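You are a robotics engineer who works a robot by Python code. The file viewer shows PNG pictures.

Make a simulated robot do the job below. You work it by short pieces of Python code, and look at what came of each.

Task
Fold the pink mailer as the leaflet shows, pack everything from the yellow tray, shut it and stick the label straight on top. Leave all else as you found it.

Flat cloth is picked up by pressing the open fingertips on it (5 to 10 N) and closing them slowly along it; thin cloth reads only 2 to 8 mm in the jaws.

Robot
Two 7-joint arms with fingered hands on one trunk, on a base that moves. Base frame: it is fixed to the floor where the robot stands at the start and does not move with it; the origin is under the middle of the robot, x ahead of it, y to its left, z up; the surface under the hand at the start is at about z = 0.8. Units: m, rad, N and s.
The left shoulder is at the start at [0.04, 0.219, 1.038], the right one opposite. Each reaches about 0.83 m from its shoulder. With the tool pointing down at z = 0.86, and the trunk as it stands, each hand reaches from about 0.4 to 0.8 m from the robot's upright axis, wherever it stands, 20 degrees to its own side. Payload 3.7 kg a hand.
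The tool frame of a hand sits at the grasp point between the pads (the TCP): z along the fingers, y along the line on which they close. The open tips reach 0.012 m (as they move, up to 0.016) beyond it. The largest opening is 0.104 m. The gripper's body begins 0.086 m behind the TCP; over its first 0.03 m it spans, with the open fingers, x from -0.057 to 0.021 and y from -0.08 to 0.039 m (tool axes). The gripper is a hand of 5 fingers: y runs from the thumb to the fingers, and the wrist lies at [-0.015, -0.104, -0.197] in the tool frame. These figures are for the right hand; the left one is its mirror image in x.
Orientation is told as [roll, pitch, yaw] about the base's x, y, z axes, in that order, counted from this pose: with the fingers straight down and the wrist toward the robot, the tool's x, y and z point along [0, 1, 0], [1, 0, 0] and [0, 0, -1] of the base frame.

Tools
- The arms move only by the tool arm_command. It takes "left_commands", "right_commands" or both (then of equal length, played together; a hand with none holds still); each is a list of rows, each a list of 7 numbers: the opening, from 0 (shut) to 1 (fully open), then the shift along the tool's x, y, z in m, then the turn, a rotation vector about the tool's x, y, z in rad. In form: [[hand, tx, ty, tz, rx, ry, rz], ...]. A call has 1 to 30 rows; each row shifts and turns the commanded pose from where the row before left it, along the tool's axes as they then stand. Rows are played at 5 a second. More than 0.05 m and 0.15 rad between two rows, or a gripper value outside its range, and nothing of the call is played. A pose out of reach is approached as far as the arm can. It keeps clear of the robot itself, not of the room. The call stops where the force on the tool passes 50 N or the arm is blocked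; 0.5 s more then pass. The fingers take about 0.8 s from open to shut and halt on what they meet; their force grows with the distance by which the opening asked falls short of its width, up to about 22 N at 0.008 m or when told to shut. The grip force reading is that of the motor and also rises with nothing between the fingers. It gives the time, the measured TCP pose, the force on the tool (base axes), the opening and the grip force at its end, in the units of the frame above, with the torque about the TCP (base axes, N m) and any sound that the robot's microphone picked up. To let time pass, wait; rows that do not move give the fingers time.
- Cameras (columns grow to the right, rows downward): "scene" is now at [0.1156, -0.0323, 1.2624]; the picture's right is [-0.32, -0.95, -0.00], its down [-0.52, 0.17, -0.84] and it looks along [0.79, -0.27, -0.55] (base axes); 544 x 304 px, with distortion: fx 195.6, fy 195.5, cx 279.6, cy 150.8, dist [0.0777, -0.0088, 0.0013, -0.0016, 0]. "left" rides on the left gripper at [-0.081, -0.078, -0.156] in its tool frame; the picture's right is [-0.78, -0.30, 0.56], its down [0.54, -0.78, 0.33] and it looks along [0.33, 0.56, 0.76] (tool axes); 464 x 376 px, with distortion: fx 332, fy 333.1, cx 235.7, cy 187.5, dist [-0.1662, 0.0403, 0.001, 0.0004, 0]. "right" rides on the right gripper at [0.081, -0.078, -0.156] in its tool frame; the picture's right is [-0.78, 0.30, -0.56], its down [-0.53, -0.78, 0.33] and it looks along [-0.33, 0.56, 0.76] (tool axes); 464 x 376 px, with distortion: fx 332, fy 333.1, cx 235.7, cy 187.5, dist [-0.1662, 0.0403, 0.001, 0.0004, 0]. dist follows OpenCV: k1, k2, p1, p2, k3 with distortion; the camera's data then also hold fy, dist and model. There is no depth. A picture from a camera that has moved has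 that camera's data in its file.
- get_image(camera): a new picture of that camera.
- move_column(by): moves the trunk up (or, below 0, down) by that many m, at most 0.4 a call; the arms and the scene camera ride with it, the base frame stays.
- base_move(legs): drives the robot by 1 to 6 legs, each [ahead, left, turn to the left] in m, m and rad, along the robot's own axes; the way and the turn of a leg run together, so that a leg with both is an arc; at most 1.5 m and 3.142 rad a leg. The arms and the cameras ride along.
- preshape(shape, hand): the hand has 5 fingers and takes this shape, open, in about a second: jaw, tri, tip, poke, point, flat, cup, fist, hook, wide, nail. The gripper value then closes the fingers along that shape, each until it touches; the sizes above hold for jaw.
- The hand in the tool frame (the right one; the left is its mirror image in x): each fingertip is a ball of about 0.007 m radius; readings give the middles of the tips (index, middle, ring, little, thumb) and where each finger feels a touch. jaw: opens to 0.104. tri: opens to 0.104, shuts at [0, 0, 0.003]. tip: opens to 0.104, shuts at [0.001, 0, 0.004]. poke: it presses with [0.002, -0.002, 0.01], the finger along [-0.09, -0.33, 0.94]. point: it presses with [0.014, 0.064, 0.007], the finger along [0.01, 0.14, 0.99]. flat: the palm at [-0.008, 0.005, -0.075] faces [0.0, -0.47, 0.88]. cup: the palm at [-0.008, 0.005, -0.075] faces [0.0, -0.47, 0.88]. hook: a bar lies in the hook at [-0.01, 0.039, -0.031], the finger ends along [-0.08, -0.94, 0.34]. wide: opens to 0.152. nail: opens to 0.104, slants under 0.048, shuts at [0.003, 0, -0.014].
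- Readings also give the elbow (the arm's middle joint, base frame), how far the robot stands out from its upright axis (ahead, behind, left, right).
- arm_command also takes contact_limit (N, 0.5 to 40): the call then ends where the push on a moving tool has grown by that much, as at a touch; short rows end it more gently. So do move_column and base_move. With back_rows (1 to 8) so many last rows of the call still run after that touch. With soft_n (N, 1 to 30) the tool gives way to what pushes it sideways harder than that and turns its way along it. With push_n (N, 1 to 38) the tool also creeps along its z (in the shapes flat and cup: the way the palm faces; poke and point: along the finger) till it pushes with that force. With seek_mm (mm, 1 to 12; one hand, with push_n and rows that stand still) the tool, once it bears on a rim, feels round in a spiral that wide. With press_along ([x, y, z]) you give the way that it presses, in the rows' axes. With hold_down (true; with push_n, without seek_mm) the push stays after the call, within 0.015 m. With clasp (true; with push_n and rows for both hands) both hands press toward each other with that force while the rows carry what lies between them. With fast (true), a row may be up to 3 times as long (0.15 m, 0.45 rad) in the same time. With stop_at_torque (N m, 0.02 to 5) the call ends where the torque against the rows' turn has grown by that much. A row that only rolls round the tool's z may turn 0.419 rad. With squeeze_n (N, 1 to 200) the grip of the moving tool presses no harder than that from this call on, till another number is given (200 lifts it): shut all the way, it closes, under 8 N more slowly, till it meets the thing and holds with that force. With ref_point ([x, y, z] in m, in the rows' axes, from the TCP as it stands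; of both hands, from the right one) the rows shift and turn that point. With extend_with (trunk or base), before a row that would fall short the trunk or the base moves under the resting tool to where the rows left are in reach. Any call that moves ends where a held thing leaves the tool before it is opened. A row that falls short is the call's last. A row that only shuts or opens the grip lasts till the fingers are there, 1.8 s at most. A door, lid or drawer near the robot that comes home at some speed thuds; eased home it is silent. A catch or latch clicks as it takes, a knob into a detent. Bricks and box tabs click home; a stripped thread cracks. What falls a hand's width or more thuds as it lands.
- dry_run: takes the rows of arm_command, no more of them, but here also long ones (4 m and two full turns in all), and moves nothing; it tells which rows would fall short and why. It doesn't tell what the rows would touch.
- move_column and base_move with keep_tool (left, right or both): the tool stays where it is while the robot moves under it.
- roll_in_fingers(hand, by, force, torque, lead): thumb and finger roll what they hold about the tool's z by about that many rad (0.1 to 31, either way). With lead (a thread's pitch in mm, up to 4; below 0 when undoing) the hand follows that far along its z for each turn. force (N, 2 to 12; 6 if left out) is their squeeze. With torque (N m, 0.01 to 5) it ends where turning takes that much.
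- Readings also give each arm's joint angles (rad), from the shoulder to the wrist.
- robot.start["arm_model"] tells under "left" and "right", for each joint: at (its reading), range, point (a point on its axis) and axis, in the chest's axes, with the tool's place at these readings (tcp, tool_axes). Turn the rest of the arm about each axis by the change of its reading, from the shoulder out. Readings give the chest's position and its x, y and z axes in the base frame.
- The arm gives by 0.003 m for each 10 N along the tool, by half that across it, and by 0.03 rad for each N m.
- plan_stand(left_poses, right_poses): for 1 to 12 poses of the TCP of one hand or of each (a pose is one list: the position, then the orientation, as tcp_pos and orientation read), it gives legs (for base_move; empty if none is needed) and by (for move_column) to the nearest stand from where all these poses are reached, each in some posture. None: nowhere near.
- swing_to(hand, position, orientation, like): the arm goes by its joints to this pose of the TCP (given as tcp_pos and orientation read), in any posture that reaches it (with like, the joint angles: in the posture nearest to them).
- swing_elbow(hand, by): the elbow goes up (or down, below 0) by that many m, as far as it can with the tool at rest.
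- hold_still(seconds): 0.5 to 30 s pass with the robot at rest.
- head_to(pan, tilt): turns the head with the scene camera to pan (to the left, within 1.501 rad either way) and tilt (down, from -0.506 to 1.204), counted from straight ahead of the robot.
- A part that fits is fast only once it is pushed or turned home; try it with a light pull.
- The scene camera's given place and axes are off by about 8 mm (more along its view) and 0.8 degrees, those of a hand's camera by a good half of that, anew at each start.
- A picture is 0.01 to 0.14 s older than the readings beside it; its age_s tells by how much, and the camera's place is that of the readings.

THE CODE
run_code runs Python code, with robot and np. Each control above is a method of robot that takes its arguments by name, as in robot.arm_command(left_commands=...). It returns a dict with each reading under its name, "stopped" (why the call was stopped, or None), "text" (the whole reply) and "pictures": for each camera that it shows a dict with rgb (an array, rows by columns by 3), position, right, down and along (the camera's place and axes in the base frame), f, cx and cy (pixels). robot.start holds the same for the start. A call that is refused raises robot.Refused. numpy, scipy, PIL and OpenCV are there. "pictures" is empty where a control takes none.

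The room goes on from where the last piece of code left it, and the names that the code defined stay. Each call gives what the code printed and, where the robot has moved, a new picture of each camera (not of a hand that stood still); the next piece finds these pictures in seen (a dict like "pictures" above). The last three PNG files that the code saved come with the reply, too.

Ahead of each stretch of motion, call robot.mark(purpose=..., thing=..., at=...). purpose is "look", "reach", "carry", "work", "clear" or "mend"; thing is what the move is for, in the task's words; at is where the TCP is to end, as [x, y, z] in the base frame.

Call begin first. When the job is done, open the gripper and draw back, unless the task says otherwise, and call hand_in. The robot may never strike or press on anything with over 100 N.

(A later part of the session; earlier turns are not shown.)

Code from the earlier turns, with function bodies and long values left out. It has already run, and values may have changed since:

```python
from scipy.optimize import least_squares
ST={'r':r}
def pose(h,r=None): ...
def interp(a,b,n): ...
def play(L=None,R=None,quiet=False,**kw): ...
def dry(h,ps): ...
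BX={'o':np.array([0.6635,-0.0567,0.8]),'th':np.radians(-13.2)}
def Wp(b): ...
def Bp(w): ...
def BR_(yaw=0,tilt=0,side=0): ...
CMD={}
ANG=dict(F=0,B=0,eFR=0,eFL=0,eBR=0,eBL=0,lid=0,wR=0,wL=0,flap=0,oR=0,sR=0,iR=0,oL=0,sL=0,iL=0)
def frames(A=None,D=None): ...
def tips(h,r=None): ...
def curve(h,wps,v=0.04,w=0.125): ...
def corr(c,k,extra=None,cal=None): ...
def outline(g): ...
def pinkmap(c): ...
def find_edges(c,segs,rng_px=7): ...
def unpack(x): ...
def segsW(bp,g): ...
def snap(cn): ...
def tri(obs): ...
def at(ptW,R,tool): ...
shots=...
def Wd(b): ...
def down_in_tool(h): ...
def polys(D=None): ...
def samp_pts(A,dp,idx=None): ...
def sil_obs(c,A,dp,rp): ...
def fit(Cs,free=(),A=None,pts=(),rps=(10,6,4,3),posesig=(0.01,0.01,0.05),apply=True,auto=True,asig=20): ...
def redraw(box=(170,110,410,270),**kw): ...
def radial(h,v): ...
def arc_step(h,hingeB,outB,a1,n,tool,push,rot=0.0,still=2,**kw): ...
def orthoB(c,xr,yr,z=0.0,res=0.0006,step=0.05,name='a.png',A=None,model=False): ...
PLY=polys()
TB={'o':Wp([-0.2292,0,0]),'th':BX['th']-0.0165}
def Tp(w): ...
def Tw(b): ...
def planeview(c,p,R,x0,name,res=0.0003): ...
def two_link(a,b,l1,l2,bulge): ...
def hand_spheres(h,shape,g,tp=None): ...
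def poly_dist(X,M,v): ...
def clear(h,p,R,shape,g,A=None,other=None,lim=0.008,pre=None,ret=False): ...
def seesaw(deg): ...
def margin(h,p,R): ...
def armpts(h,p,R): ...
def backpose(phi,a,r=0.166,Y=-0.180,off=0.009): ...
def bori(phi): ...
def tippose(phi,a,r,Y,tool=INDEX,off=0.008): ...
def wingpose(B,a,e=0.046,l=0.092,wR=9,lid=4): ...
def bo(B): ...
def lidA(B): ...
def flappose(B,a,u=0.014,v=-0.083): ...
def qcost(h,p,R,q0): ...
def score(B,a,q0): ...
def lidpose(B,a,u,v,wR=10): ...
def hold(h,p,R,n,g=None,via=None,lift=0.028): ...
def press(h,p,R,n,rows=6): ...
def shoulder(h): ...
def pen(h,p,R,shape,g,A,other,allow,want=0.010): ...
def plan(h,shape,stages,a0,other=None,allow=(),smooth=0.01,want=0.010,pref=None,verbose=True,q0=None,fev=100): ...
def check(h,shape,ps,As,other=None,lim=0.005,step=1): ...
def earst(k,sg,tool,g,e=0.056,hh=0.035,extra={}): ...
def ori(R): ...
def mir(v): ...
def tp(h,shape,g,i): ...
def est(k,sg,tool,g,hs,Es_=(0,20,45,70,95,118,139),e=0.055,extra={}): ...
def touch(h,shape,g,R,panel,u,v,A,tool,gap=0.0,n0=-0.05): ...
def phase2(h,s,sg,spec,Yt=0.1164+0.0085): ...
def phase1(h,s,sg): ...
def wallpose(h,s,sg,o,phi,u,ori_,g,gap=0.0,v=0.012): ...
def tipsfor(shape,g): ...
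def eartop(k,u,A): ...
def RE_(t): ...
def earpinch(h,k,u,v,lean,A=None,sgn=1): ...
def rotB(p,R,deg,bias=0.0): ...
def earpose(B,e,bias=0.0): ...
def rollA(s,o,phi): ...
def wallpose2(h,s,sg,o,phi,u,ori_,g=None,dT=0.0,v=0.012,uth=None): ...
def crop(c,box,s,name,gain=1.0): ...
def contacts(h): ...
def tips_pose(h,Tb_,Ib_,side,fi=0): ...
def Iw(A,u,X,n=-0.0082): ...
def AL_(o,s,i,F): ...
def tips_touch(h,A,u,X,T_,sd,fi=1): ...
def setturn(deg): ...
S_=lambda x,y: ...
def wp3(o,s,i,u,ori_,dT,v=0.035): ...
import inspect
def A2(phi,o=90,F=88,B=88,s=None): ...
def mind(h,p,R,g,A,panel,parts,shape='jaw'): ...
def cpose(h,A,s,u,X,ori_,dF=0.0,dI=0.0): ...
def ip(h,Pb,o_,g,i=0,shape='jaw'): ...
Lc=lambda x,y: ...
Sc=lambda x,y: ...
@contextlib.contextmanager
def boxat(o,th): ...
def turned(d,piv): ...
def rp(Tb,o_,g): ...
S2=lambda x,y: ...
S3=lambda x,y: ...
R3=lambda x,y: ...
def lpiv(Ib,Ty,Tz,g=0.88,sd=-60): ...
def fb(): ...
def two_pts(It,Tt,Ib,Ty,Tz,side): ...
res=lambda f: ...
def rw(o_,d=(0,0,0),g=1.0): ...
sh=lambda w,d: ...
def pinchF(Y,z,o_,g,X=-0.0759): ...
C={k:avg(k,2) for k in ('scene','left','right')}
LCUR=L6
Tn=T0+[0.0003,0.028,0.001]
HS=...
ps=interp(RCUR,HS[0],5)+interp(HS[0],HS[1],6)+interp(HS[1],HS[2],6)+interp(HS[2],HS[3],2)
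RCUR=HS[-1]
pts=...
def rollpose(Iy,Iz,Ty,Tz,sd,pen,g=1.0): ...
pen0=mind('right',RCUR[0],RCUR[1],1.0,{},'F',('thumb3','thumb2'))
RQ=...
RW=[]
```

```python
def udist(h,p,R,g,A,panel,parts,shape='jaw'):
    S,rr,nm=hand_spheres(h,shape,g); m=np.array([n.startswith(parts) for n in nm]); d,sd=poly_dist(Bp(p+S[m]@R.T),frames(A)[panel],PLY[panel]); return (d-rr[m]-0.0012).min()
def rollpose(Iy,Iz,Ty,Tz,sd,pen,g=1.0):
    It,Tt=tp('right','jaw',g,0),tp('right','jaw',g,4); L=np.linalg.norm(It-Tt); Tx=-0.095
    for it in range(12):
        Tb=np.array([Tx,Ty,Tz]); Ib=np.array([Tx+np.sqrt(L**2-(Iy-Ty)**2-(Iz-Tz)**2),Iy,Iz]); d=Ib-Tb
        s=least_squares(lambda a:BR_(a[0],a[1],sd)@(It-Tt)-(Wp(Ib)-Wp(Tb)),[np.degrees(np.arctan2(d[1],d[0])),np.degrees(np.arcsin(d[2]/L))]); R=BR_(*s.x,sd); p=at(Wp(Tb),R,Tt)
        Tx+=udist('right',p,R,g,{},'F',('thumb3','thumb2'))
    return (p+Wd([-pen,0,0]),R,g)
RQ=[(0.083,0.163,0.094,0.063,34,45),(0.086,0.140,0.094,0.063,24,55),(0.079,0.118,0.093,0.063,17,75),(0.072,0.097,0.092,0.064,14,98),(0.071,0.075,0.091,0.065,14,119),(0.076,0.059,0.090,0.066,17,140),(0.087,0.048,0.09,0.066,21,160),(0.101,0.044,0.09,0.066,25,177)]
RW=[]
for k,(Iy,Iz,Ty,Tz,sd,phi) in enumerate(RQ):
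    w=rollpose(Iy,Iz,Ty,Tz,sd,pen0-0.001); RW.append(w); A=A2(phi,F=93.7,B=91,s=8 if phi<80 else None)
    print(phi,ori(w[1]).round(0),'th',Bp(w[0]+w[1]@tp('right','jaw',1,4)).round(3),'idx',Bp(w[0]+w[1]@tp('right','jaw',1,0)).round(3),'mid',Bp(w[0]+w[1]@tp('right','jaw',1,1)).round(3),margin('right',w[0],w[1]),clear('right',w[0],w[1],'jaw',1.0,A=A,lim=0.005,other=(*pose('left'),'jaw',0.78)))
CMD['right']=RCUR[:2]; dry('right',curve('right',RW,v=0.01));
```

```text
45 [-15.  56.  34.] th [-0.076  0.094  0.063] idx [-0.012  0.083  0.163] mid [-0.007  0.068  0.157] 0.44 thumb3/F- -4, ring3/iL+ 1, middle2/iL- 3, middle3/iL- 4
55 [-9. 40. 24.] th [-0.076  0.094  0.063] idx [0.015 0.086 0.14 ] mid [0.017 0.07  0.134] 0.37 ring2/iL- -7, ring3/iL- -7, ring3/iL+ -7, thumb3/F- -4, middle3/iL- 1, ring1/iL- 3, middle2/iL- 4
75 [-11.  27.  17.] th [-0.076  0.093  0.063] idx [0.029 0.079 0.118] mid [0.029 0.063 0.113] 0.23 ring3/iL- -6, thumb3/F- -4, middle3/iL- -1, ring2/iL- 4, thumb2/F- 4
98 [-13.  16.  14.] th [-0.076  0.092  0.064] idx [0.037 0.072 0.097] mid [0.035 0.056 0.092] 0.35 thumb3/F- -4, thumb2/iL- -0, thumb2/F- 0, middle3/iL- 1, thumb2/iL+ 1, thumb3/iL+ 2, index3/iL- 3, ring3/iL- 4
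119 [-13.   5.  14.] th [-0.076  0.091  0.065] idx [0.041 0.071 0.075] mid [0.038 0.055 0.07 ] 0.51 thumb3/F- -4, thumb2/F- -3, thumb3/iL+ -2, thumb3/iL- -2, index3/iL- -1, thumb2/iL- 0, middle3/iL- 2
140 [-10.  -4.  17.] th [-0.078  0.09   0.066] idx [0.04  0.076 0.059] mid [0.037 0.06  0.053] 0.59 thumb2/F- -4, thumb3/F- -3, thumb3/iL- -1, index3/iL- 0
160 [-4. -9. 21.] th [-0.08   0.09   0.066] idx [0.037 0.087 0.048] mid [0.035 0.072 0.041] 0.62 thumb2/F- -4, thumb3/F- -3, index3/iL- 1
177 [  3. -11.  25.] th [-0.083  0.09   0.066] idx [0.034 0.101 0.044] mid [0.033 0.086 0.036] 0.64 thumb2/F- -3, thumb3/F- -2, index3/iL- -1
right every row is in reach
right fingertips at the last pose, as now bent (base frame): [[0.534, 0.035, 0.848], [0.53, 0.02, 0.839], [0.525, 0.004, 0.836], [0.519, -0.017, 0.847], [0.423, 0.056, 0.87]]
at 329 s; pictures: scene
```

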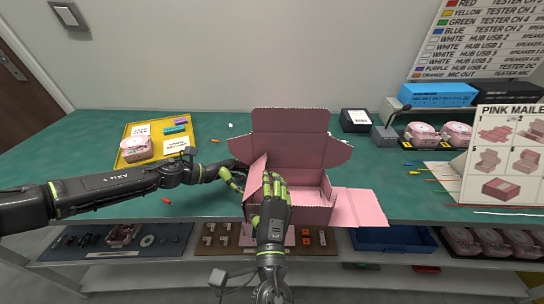

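```python
def simroll(ps,phi0=45,h='right',s='L',lift=0.0):
    phi=phi0
    for k,q in enumerate(ps):
        S,rr,nm=hand_spheres(h,'jaw',q[2]); XB=Bp(q[0]+S@q[1].T)-[0,0,lift]; m=np.array([not n.startswith('thumb') for n in nm])
        while phi<185:
            sv=8 if phi<80 else (phi/2 if phi>=120 else max(8,phi-72-(phi-80)*-0.0-0)); sv=min(sv,phi/2) if phi>=80 else sv
            d,sd=poly_dist(XB,frames({'o'+s:90,'s'+s:sv,'i'+s:phi-sv})['i'+s],PLY['i'+s]); d=d-rr-0.0012
            top=m&(sd<=0)
            if d[top].min()>=0: break
            phi+=1
        und=m&(sd>0); 
        print(k,phi,nm[top][d[top].argmin()],'under:',(nm[und][d[und].argmin()],round(d[und].min()*1e3)) if und.any() else None)
RQ[:4]=[(0.097,0.165,0.095,0.063,26,45),(0.096,0.142,0.095,0.063,18,55),(0.086,0.118,0.094,0.063,14,75),(0.075,0.097,0.093,0.064,13,98)]
RW=[rollpose(*q[:5],pen0-0.001) for q in RQ]; print([margin('right',w[0],w[1]) for w in RW])
CMD['right']=RCUR[:2]; ps=curve('right',RW,v=0.01,w=0.08); simroll(ps,lift=0.002); dry('right',ps);
```

```text
['0.42', '0.36', '0.25', '0.35', '0.51', '0.59', '0.62', '0.64']
0 48 middle3 under: (np.str_('ring3'), 8)
1 48 ring3 under: (np.str_('ring3'), 4)
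2 48 ring3 under: (np.str_('little3'), 15)
3 48 ring2 under: (np.str_('little1'), 18)
4 48 ring2 under: (np.str_('little1'), 17)
5 49 ring2 under: (np.str_('little1'), 16)
6 52 ring3 under: (np.str_('palm'), 23)
7 56 ring3 under: (np.str_('palm'), 43)
8 62 ring3 under: None
9 68 ring3 under: None
10 74 ring3 under: None
11 81 ring3 under: None
12 87 ring3 under: None
13 95 middle3 under: None
14 103 middle3 under: None
15 112 index3 under: None
16 121 index3 under: None
17 130 index3 under: None
18 139 index3 under: None
19 148 index3 under: None
20 159 index3 under: None
21 169 index3 under: None
22 180 index3 under: None
right every row is in reach
right fingertips at the last pose, as now bent (base frame): [[0.534, 0.035, 0.848], [0.529, 0.02, 0.839], [0.525, 0.004, 0.836], [0.519, -0.017, 0.847], [0.422, 0.056, 0.87]]
at 331 s; pictures: scene
```

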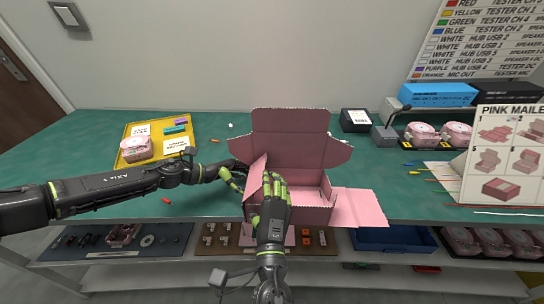

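```python
robot.mark(purpose='work',thing='left inner wall of the pink mailer',at=RW[-1][0].tolist())
RPS=ps; CMD['right']=RCUR[:2]
r=play(R=RPS[:14]); RCUR=RPS[13]; fb(); print(Bp(tips('left')).round(4)); print(Bp(tips('right')).round(4))
ANG.update(oL=90,sL=20,iL=75)
shots(box=(170,100,410,260))
```

```text
t 334.7 stopped: None
  right [0.4754 0.0336 0.889 ] [ 0.237 -0.323 -0.48 ] F [-1.4, 1.6, 0.8] T [-0.04, -0.03, 0.05] w 0.0926 ff 0.0
  > left_touch: [[-0.0074, 0.0443, 0.0051], [0.0093, 0.0439, 0.0055], -, -, -]
  > right_touch: [-, [-0.0152, 0.062, 0.0117], [-0.0291, 0.0577, 0.0061], -, [-0.0003, -0.0525, 0.0034]]
  > right joints allow a turn about the tool's z of: [0.349, -4.887]
FL [0.1 0.4 0.2] FR [-1.8  1.1  0.8]
 cL [[0.0782, 0.1018, 0.0567], [0.0781, 0.1095, 0.0418], None, None, None] 
 cR [None, [0.0373, 0.0576, 0.0926], [0.0296, 0.044, 0.0933], None, [-0.0703, 0.0921, 0.0672]]
[[ 0.084   0.1009  0.055 ]
 [ 0.0848  0.11    0.0406]
 [ 0.0863  0.1219  0.0276]
 [ 0.0871  0.141   0.0213]
 [-0.0133  0.1278  0.0589]]
[[ 0.0333  0.0776  0.1045]
 [ 0.0325  0.0619  0.0995]
 [ 0.0301  0.0442  0.1008]
 [ 0.0177  0.0268  0.1123]
 [-0.0764  0.0926  0.0685]]
at 335 s; pictures: scene, right, a.png, b.png, c.png
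```

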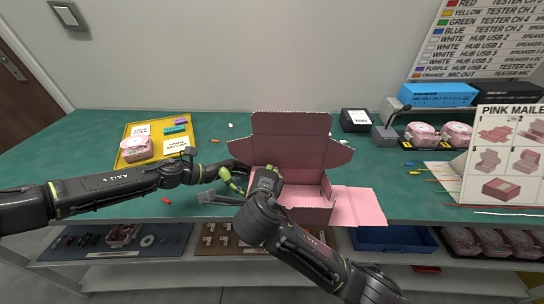

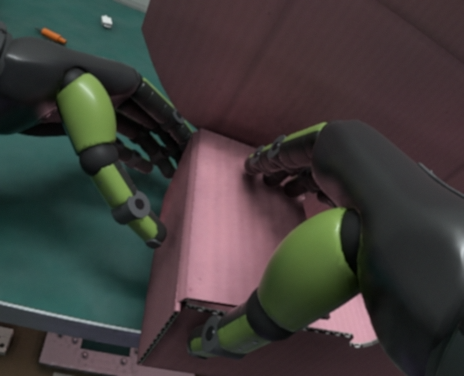

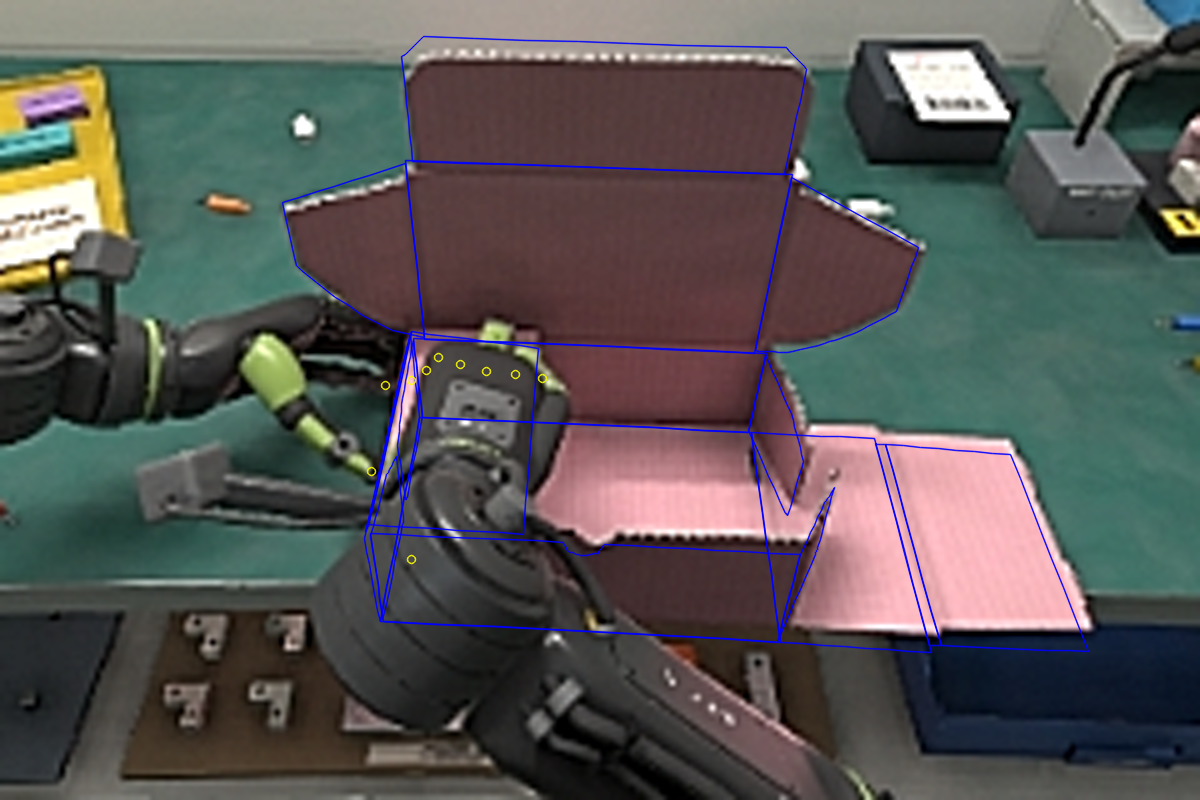

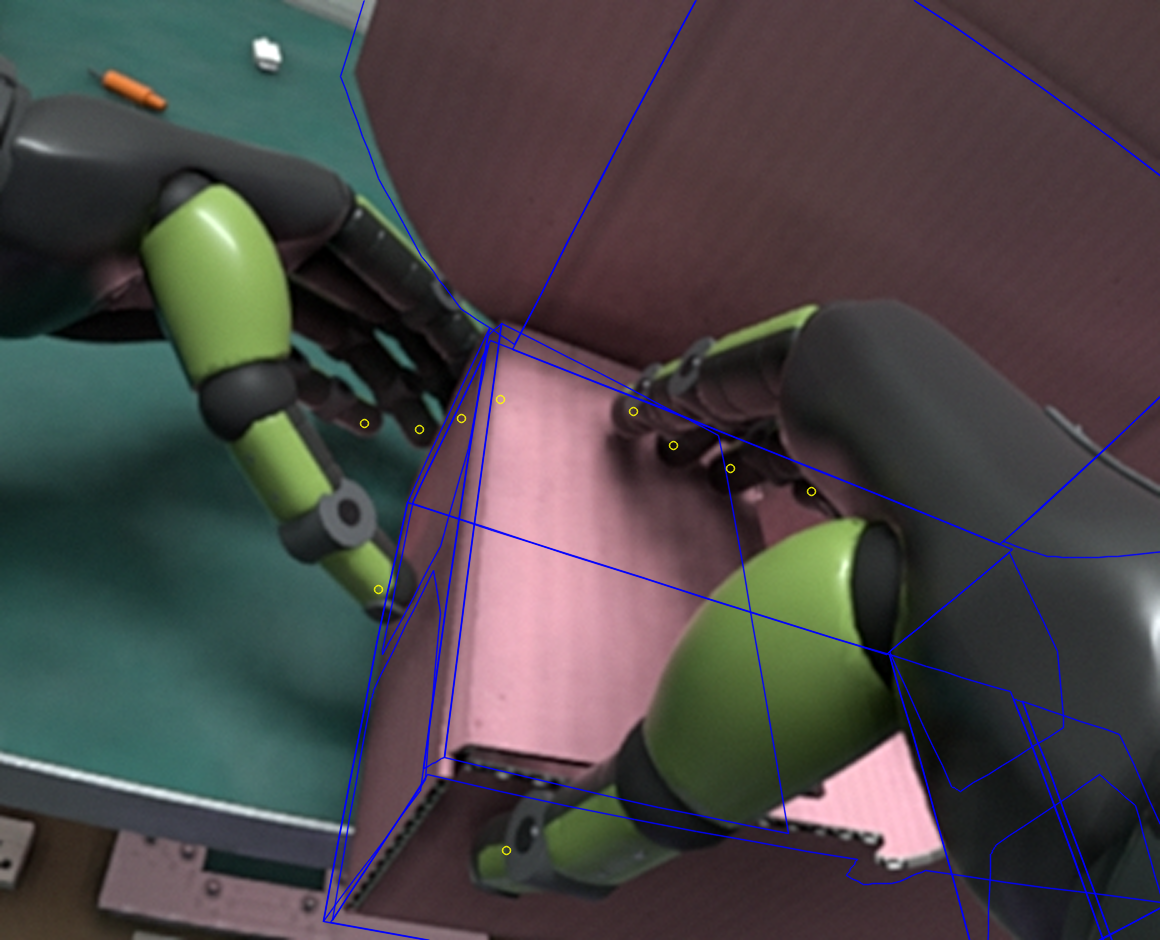

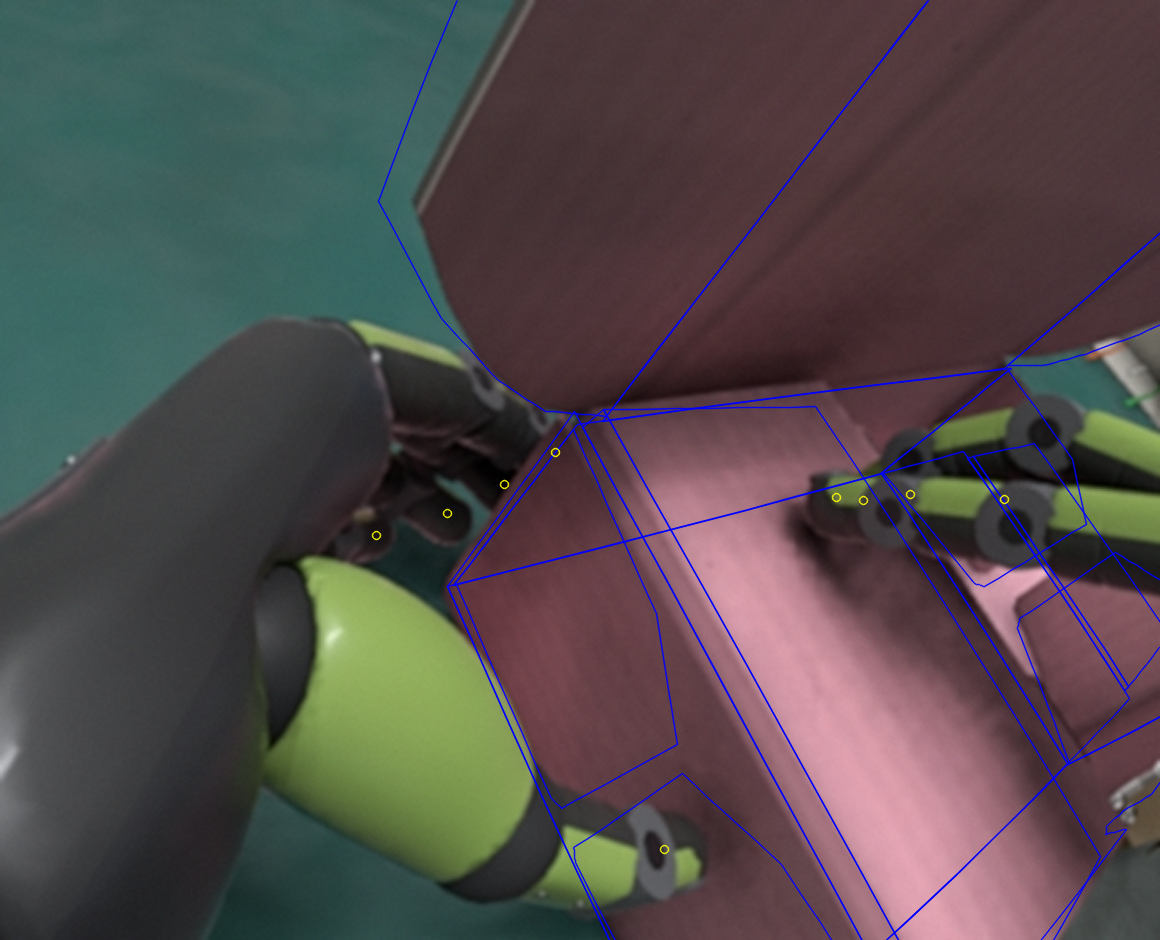

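```python
CMD['right']=RCUR[:2]
r=play(R=RPS[14:21],contact_limit=12); fb(); print(Bp(tips('left')).round(4)); print(Bp(tips('right')).round(4))
if not r['stopped']: RCUR=RPS[20]
ANG.update(oL=90,sL=78,iL=78)
shots(box=(170,100,410,260))
```

```text
off right [-0.0001 -0.0009  0.0029] 0.014
t 339.3 stopped: None
  right [0.4778 0.0338 0.864 ] [ 0.362  0.138 -0.377] F [-3.7, -1.4, 2.8] T [-0.05, -0.19, -0.11] w 0.0947 ff 0.1
  > left_touch: [[-0.0069, 0.0424, 0.006], [0.0098, 0.0417, 0.006], -, -, -]
  > right_touch: [[0.0094, 0.0616, 0.0065], -, -, -, [0.0022, -0.052, -0.0128]]
  > right joints allow a turn about the tool's z of: [0.349, -4.014]
FL [ 1.9  0.9 -0.4] FR [-3.2 -2.4  2.8]
 cL [[0.0762, 0.1019, 0.0559], [0.0759, 0.1099, 0.0412], None, None, None] 
 cR [[0.041, 0.088, 0.0509], None, None, None, [-0.0702, 0.0851, 0.0819]]
[[ 0.0825  0.103   0.0549]
 [ 0.0835  0.1106  0.0399]
 [ 0.0845  0.1211  0.0273]
 [ 0.0886  0.1419  0.0207]
 [-0.0133  0.1278  0.059 ]]
[[ 0.0388  0.0841  0.0543]
 [ 0.0349  0.0687  0.0454]
 [ 0.0352  0.0513  0.0434]
 [ 0.0305  0.031   0.0565]
 [-0.0773  0.0894  0.0694]]
at 340 s; pictures: scene, right, a.png, b.png, c.png
```

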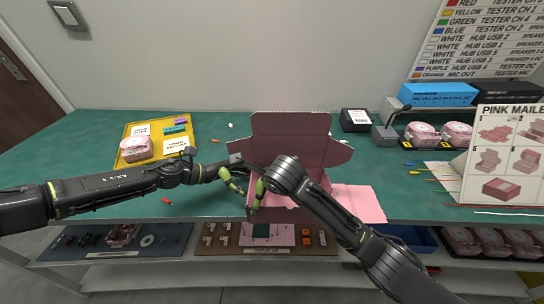

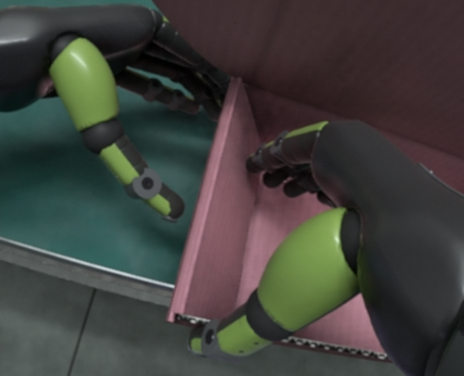

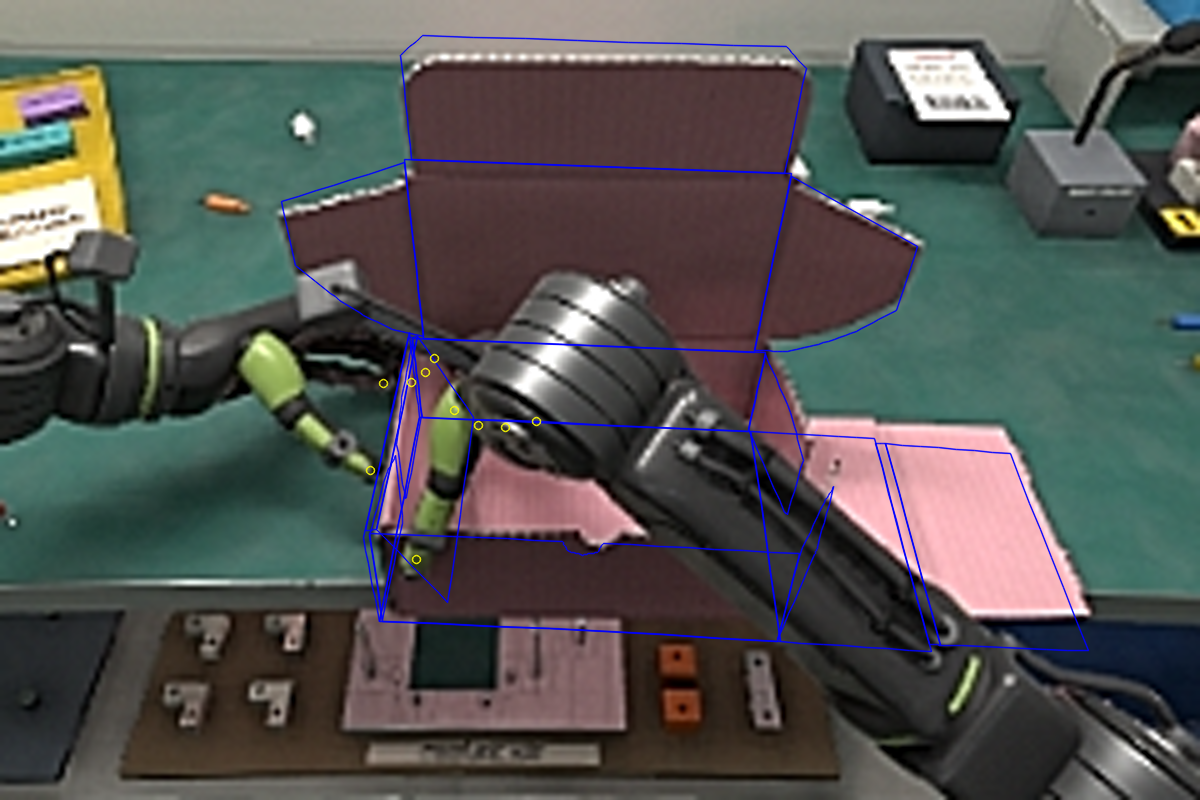

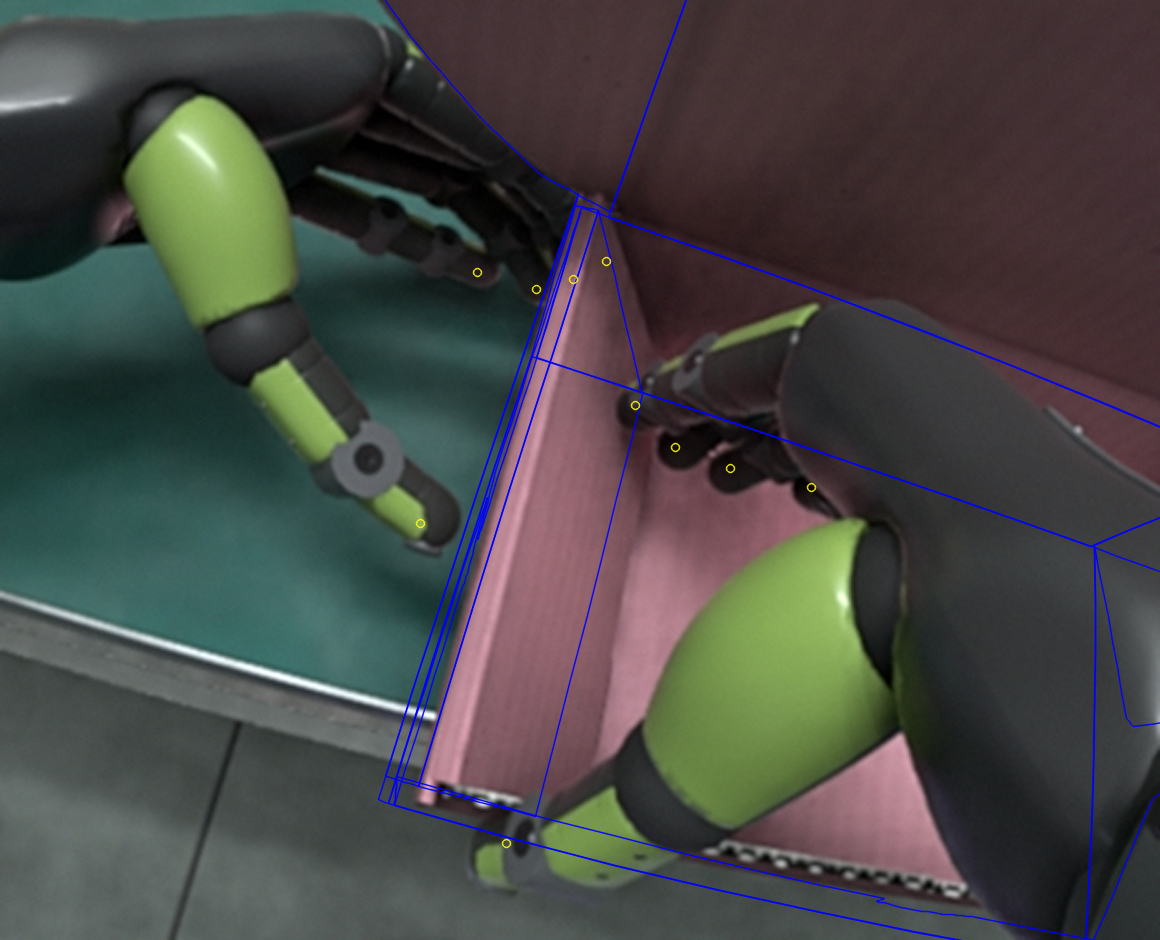

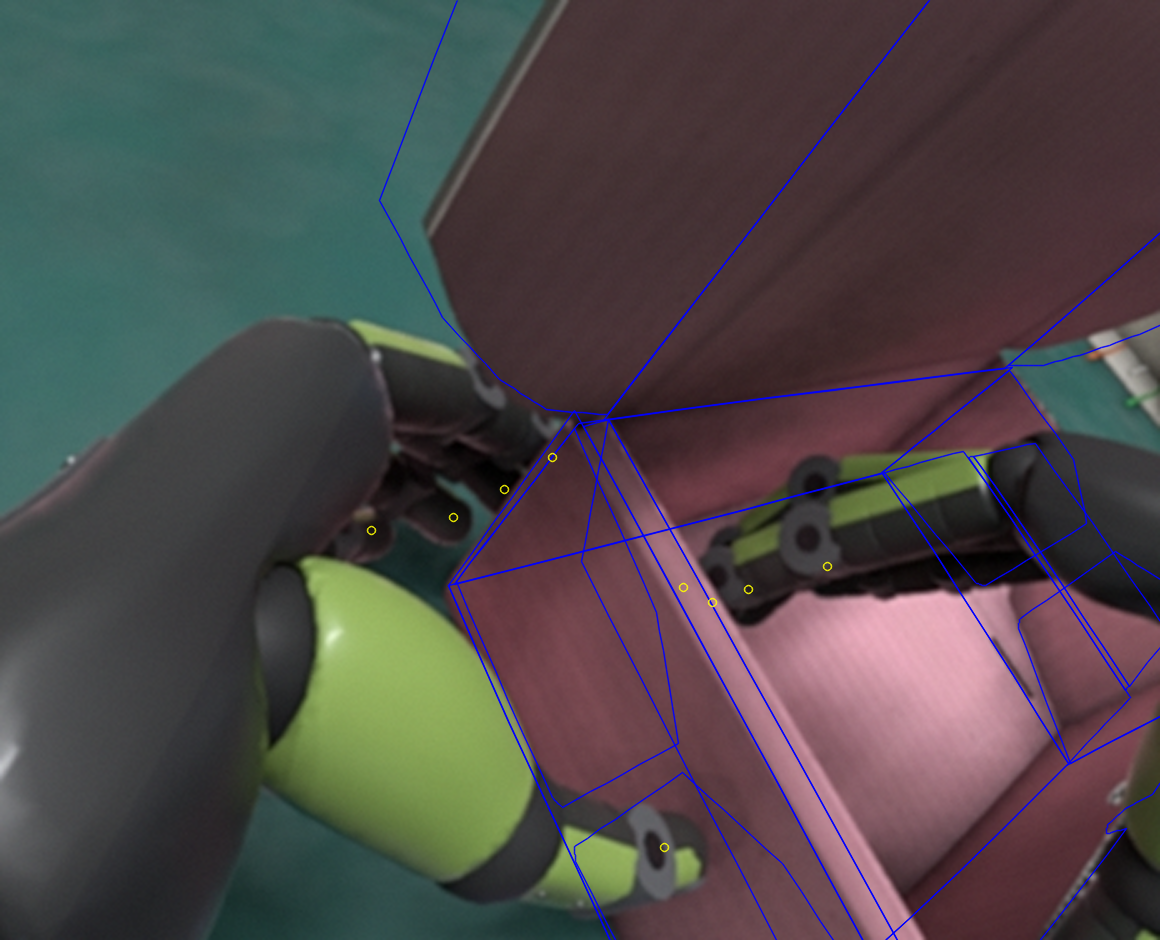

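```python
pts=[(C['scene'],'lid',(0.142,0.107),S2(410,177)),(C['scene'],'lid',(0.142,-0.107),S2(792,176)),(C['scene'],'iR',(0.082,0.0685),S2(1003,428)),(C['scene'],'iR',(0.082,-0.0685),S2(1090,612)),(C['scene'],'oR',(0.0834,0.0759),S2(873,419)),(C['scene'],'F',(0.0813,-0.1145),S2(383,533)),
(C['right'],'oL',(0.0834,0.0759),Lc(425,800)),(C['right'],'oL',(0.0834,-0.0759),Lc(578,197)),(C['left'],'oL',(0.0834,-0.0759),Lc(564,428)),(C['left'],'oL',(0,-0.0759),Lc(449,593))]
fit(list(C.values()),['oL','lid','F'],pts=pts,auto=False,posesig=(0.01,0.01,0.1))
print(np.degrees(BX['th']-TB['th']),Tp(BX['o'])); print(Bp(tips('left')).round(4)); print(Bp(tips('right')).round(4)); fb()
print('cmd right idx',Bp(RCUR[0]+RCUR[1]@tp('right','jaw',1,0)),'th',Bp(RCUR[0]+RCUR[1]@tp('right','jaw',1,4)),ori(RCUR[1]))
for phi in(150,155,160):
    print(phi,clear('right',*pose('right'),'jaw',1.0,A={'sL':phi/2,'iL':phi/2},lim=0.006))
redraw(box=(170,100,410,260))
```

```text
n [] rms 3.46 shift(box axes) [ 0.0062 -0.0057] turn 3.00 {'oL': (np.float64(89.0), np.float64(0.7)), 'lid': (np.float64(5.2), np.float64(0.5)), 'F': (np.float64(92.6), np.float64(0.8))}
0.3314790825510827 [ 0.0501 -0.0378  0.    ]
[[ 0.0819  0.1045  0.0549]
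 [ 0.0833  0.112   0.0399]
 [ 0.0848  0.1225  0.0273]
 [ 0.0901  0.1431  0.0207]
 [-0.0124  0.1343  0.059 ]]
[[ 0.0373  0.088   0.0543]
 [ 0.0326  0.0727  0.0454]
 [ 0.032   0.0553  0.0434]
 [ 0.0262  0.0353  0.0565]
 [-0.0784  0.0993  0.0694]]
FL [ 2.   0.8 -0.4] FR [-3.3 -2.2  2.8]
 cL [[0.0756, 0.1037, 0.0559], [0.0757, 0.1118, 0.0412], None, None, None] 
 cR [[0.0397, 0.0917, 0.0509], None, None, None, [-0.0715, 0.0947, 0.0819]]
cmd right idx [0.0365 0.0891 0.0493] th [-0.081   0.0999  0.0658] [-8.151  -8.5161 20.392 ]
150 index3/iL- -5, thumb2/F- -3, thumb3/F- -2, thumb3/iL- 2, middle3/iL- 4
155 thumb2/F- -3, thumb3/F- -2, index3/iL- -2, thumb3/iL- 2
160 thumb2/F- -3, thumb3/F- -2, index3/iL- 2, thumb3/iL- 3
at 340 s; pictures: a.png, b.png, c.png
```

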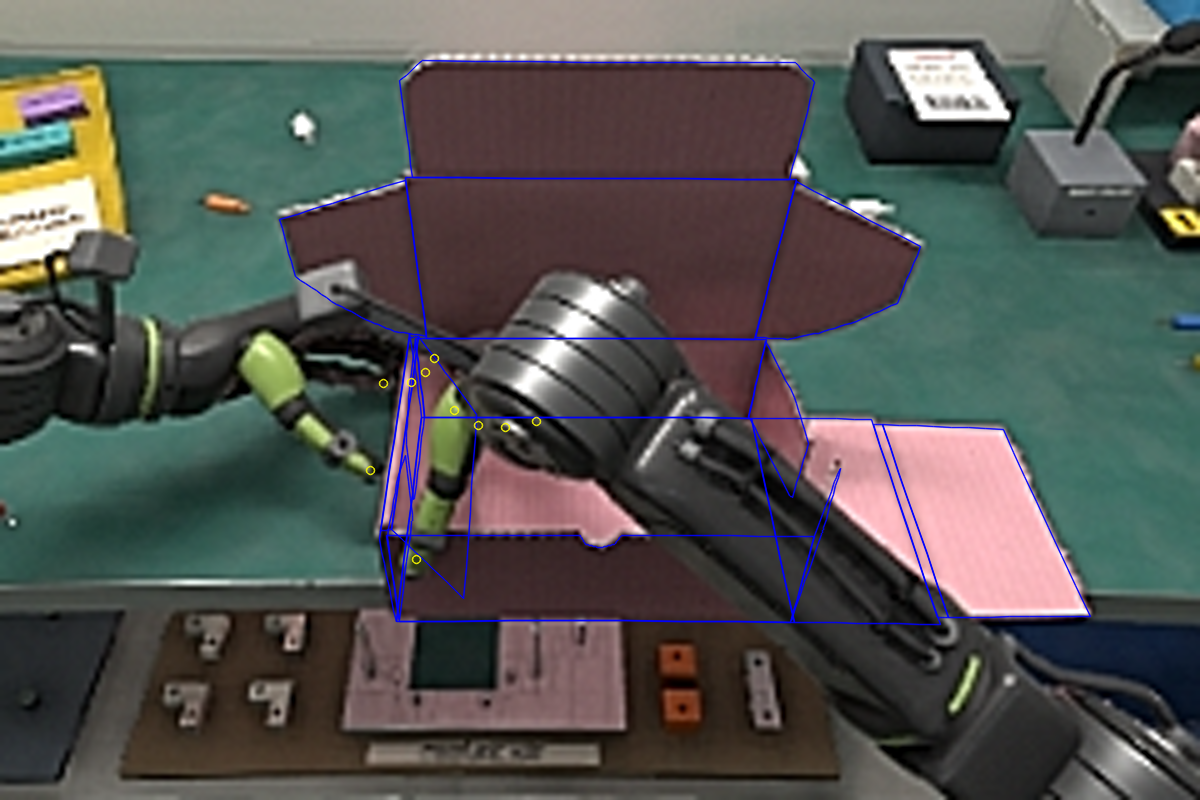

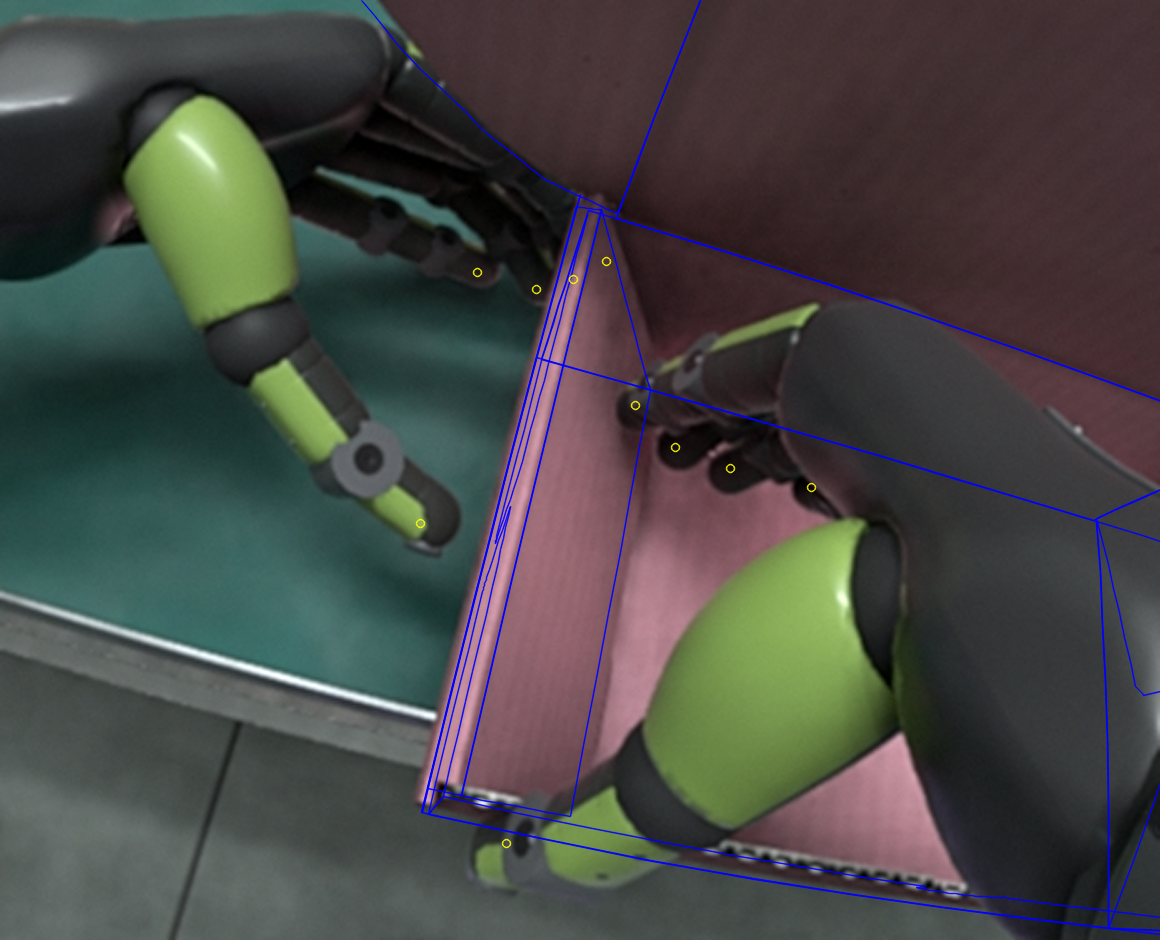

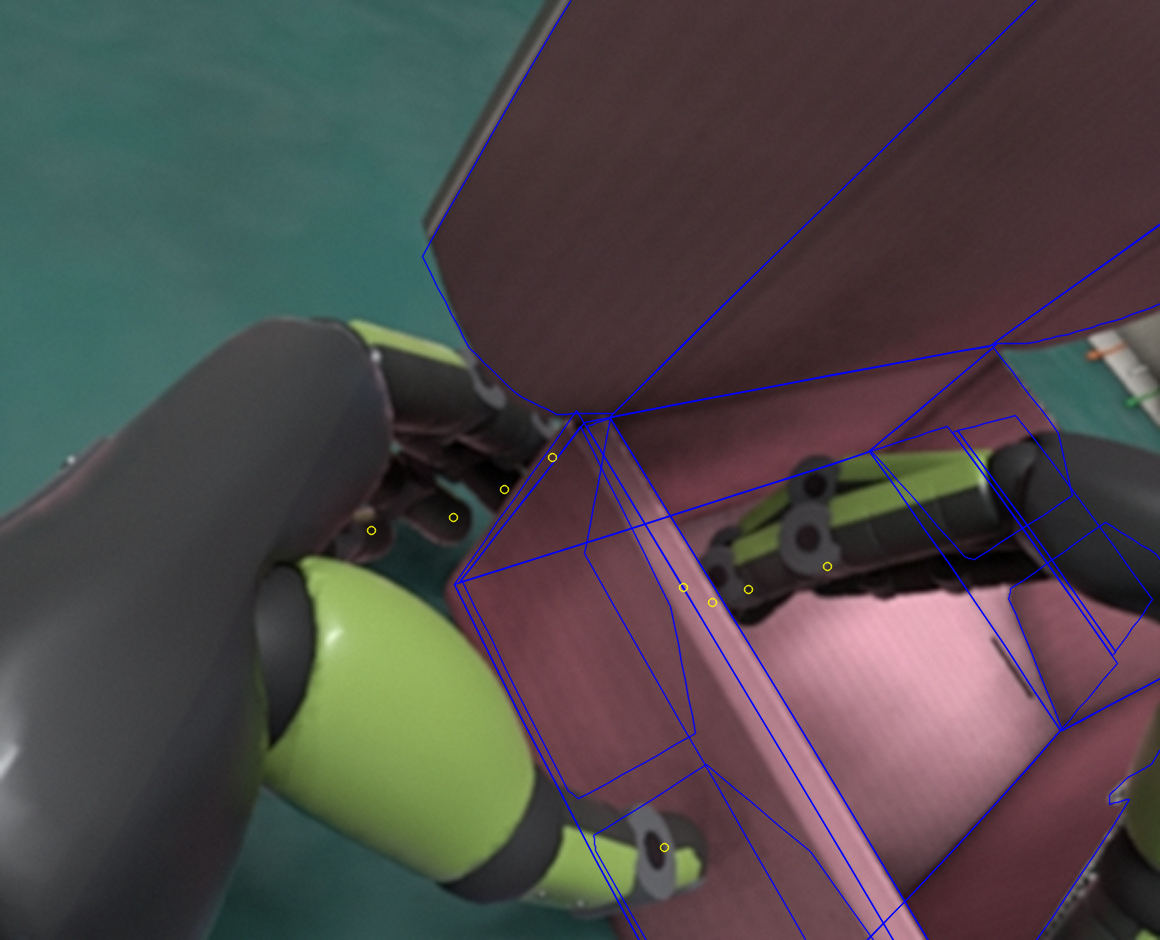

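```python
print(ST['r']['left_fingertips'],Bp(LCUR[0]+LCUR[1]@tp('left','jaw',0.8,0)),Bp(LCUR[0]+LCUR[1]@tp('left','jaw',0.8,4)),ori(LCUR[1]))
Ib=[0.0805,0.1030,0.055]
gs=np.linspace(0.76,0.37,11); Lp=[]
for k,g in enumerate(gs): Lp.append(lpiv(Ib,0.1335-0.0025*k/10,0.058-0.006*k/10,float(g),-62))
LE=lpiv(Ib,0.1245,0.050,0.40,-62); Lp+=[lpiv(Ib,0.1295,0.051,0.40,-62),LE]
for q in Lp[::2]: print(round(q[2],2),Bp(q[0]+q[1]@tp('left','jaw',q[2],4)).round(3),ori(q[1]).round(0),clear('left',q[0],q[1],'jaw',q[2],lim=0.004))
CMD['left']=LCUR[:2]; dry('left',Lp);
```

```text
[[-0.0054, 0.0483, 0.004], [0.0114, 0.049, 0.0043], [0.0275, 0.0489, 0.001], [0.0433, 0.049, -0.0147], [0.0006, -0.0505, 0.0033]] [0.0852 0.1026 0.0548] [-0.0085  0.1321  0.0596] [-15.3502  -5.5928 -62.    ]
0.76 [-0.009  0.134  0.058] [-17.  -5. -62.] index3/B- -2, middle3/B- -2, middle3/eBL+ -0, middle3/oL+ -0, middle3/oL- 1, ring3/oL- 2, middle3/eBL- 2, index3/eBL+ 3, ring3/B- 4, ring3/eBL- 4, index3/iL+ 4
0.68 [-0.     0.133  0.057] [-18.  -4. -62.] index3/B- -2, middle3/B- -1, middle3/eBL+ -0, middle3/oL+ 1, ring3/oL- 2, middle3/eBL- 3, index3/iL+ 4, index3/eBL+ 4
0.6 [0.008 0.132 0.056] [-19.  -4. -62.] index3/B- -2, middle3/B- -1, middle3/eBL+ 0, middle3/oL+ 1, ring3/oL- 3, middle3/eBL- 4, index3/iL+ 4
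0.53 [0.017 0.132 0.054] [-21.  -3. -62.] index3/B- -2, middle3/B- -1, middle3/eBL+ 1, middle3/oL+ 2, ring3/oL- 4, index3/iL+ 4
0.45 [0.026 0.131 0.053] [-24.  -3. -62.] index3/B- -2, middle3/B- -0, middle3/eBL+ 1, middle3/oL+ 2, index3/iL+ 4
0.37 [0.035 0.131 0.052] [-27.  -2. -62.] index3/B- -2, middle3/B- 0, middle3/eBL+ 2, middle3/oL+ 3, index3/iL+ 4
0.4 [0.028 0.125 0.05 ] [-19.   0. -62.] index3/B- -2, thumb3/oL- -1, middle3/B- -0, middle3/eBL+ 1, thumb3/eBL- 2, middle3/oL+ 2, index3/iL+ 4
left every row is in reach
left fingertips at the last pose, as now bent (base frame): [[0.596, 0.014, 0.857], [0.601, 0.021, 0.843], [0.607, 0.03, 0.829], [0.618, 0.048, 0.823], [0.514, 0.069, 0.852]]
at 342 s; pictures: scene
```

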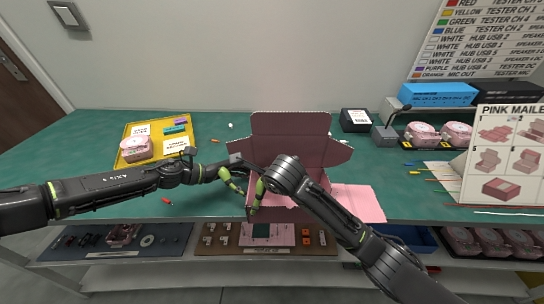

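```python
pl,Rl=pose('left'); CMD['left']=(pl+Wd([-0.0012,-0.0004,0]),Rl)
Ib=[0.0803,0.1040,0.055]
Lp=[lpiv(Ib,0.1340-0.002*k/10,0.059-0.007*k/10,float(g),-62) for k,g in enumerate(gs)]
LE=lpiv(Ib,0.1245,0.050,0.405,-62); Lp+=[lpiv(Ib,0.131,0.051,0.405,-62),lpiv(Ib,0.128,0.0505,0.405,-62),LE]
robot.mark(purpose='reach',thing='left side wall of the pink mailer',at=LE[0].tolist())
r=play(L=Lp); LCUR=LE; fb(); print(Bp(tips('left')).round(4),r['left_fingertips']); print(Bp(tips('right')).round(4))
shots(box=(170,100,410,260))
```

```text
off left [0.003  0.0016 0.0007] 0.008
t 345.6 stopped: None
  left [0.5624 0.0454 0.8539] [-1.076  0.002 -0.53 ] F [3.3, 3.3, 0.7] T [0.04, 0.01, -0.12] w 0.0453 ff 5.1
  > left_touch: [[-0.007, 0.023, 0.0063], -, -, -, [-0.0018, -0.0353, 0.0108]]
  > right_touch: [[0.0086, 0.0613, 0.0061], -, -, -, [0.0017, -0.051, -0.0119]]
  > left joints allow a turn about the tool's z of: [1.222, -0.524]
FL [2.5 4.  0.7] FR [-2.4 -2.4  0.8]
 cL [[0.0772, 0.1049, 0.0551], None, None, None, [0.0211, 0.1208, 0.0485]] 
 cR [[0.0388, 0.0913, 0.0479], None, None, None, [-0.0708, 0.095, 0.0787]]
[[0.0845 0.106  0.055 ]
 [0.0856 0.1147 0.0407]
 [0.0889 0.1249 0.0274]
 [0.0968 0.1397 0.0212]
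 [0.0269 0.1277 0.0482]] [[-0.0054, 0.0297, 0.0035], [0.0113, 0.0281, 0.0027], [0.0281, 0.0283, -0.0004], [0.0414, 0.0314, -0.012], [0.0024, -0.0318, 0.0036]]
[[ 0.0385  0.0869  0.0506]
 [ 0.0321  0.0731  0.0424]
 [ 0.0314  0.0557  0.0405]
 [ 0.0258  0.0358  0.0537]
 [-0.0783  0.0998  0.0674]]
at 346 s; pictures: scene, left, a.png, b.png, c.png
```

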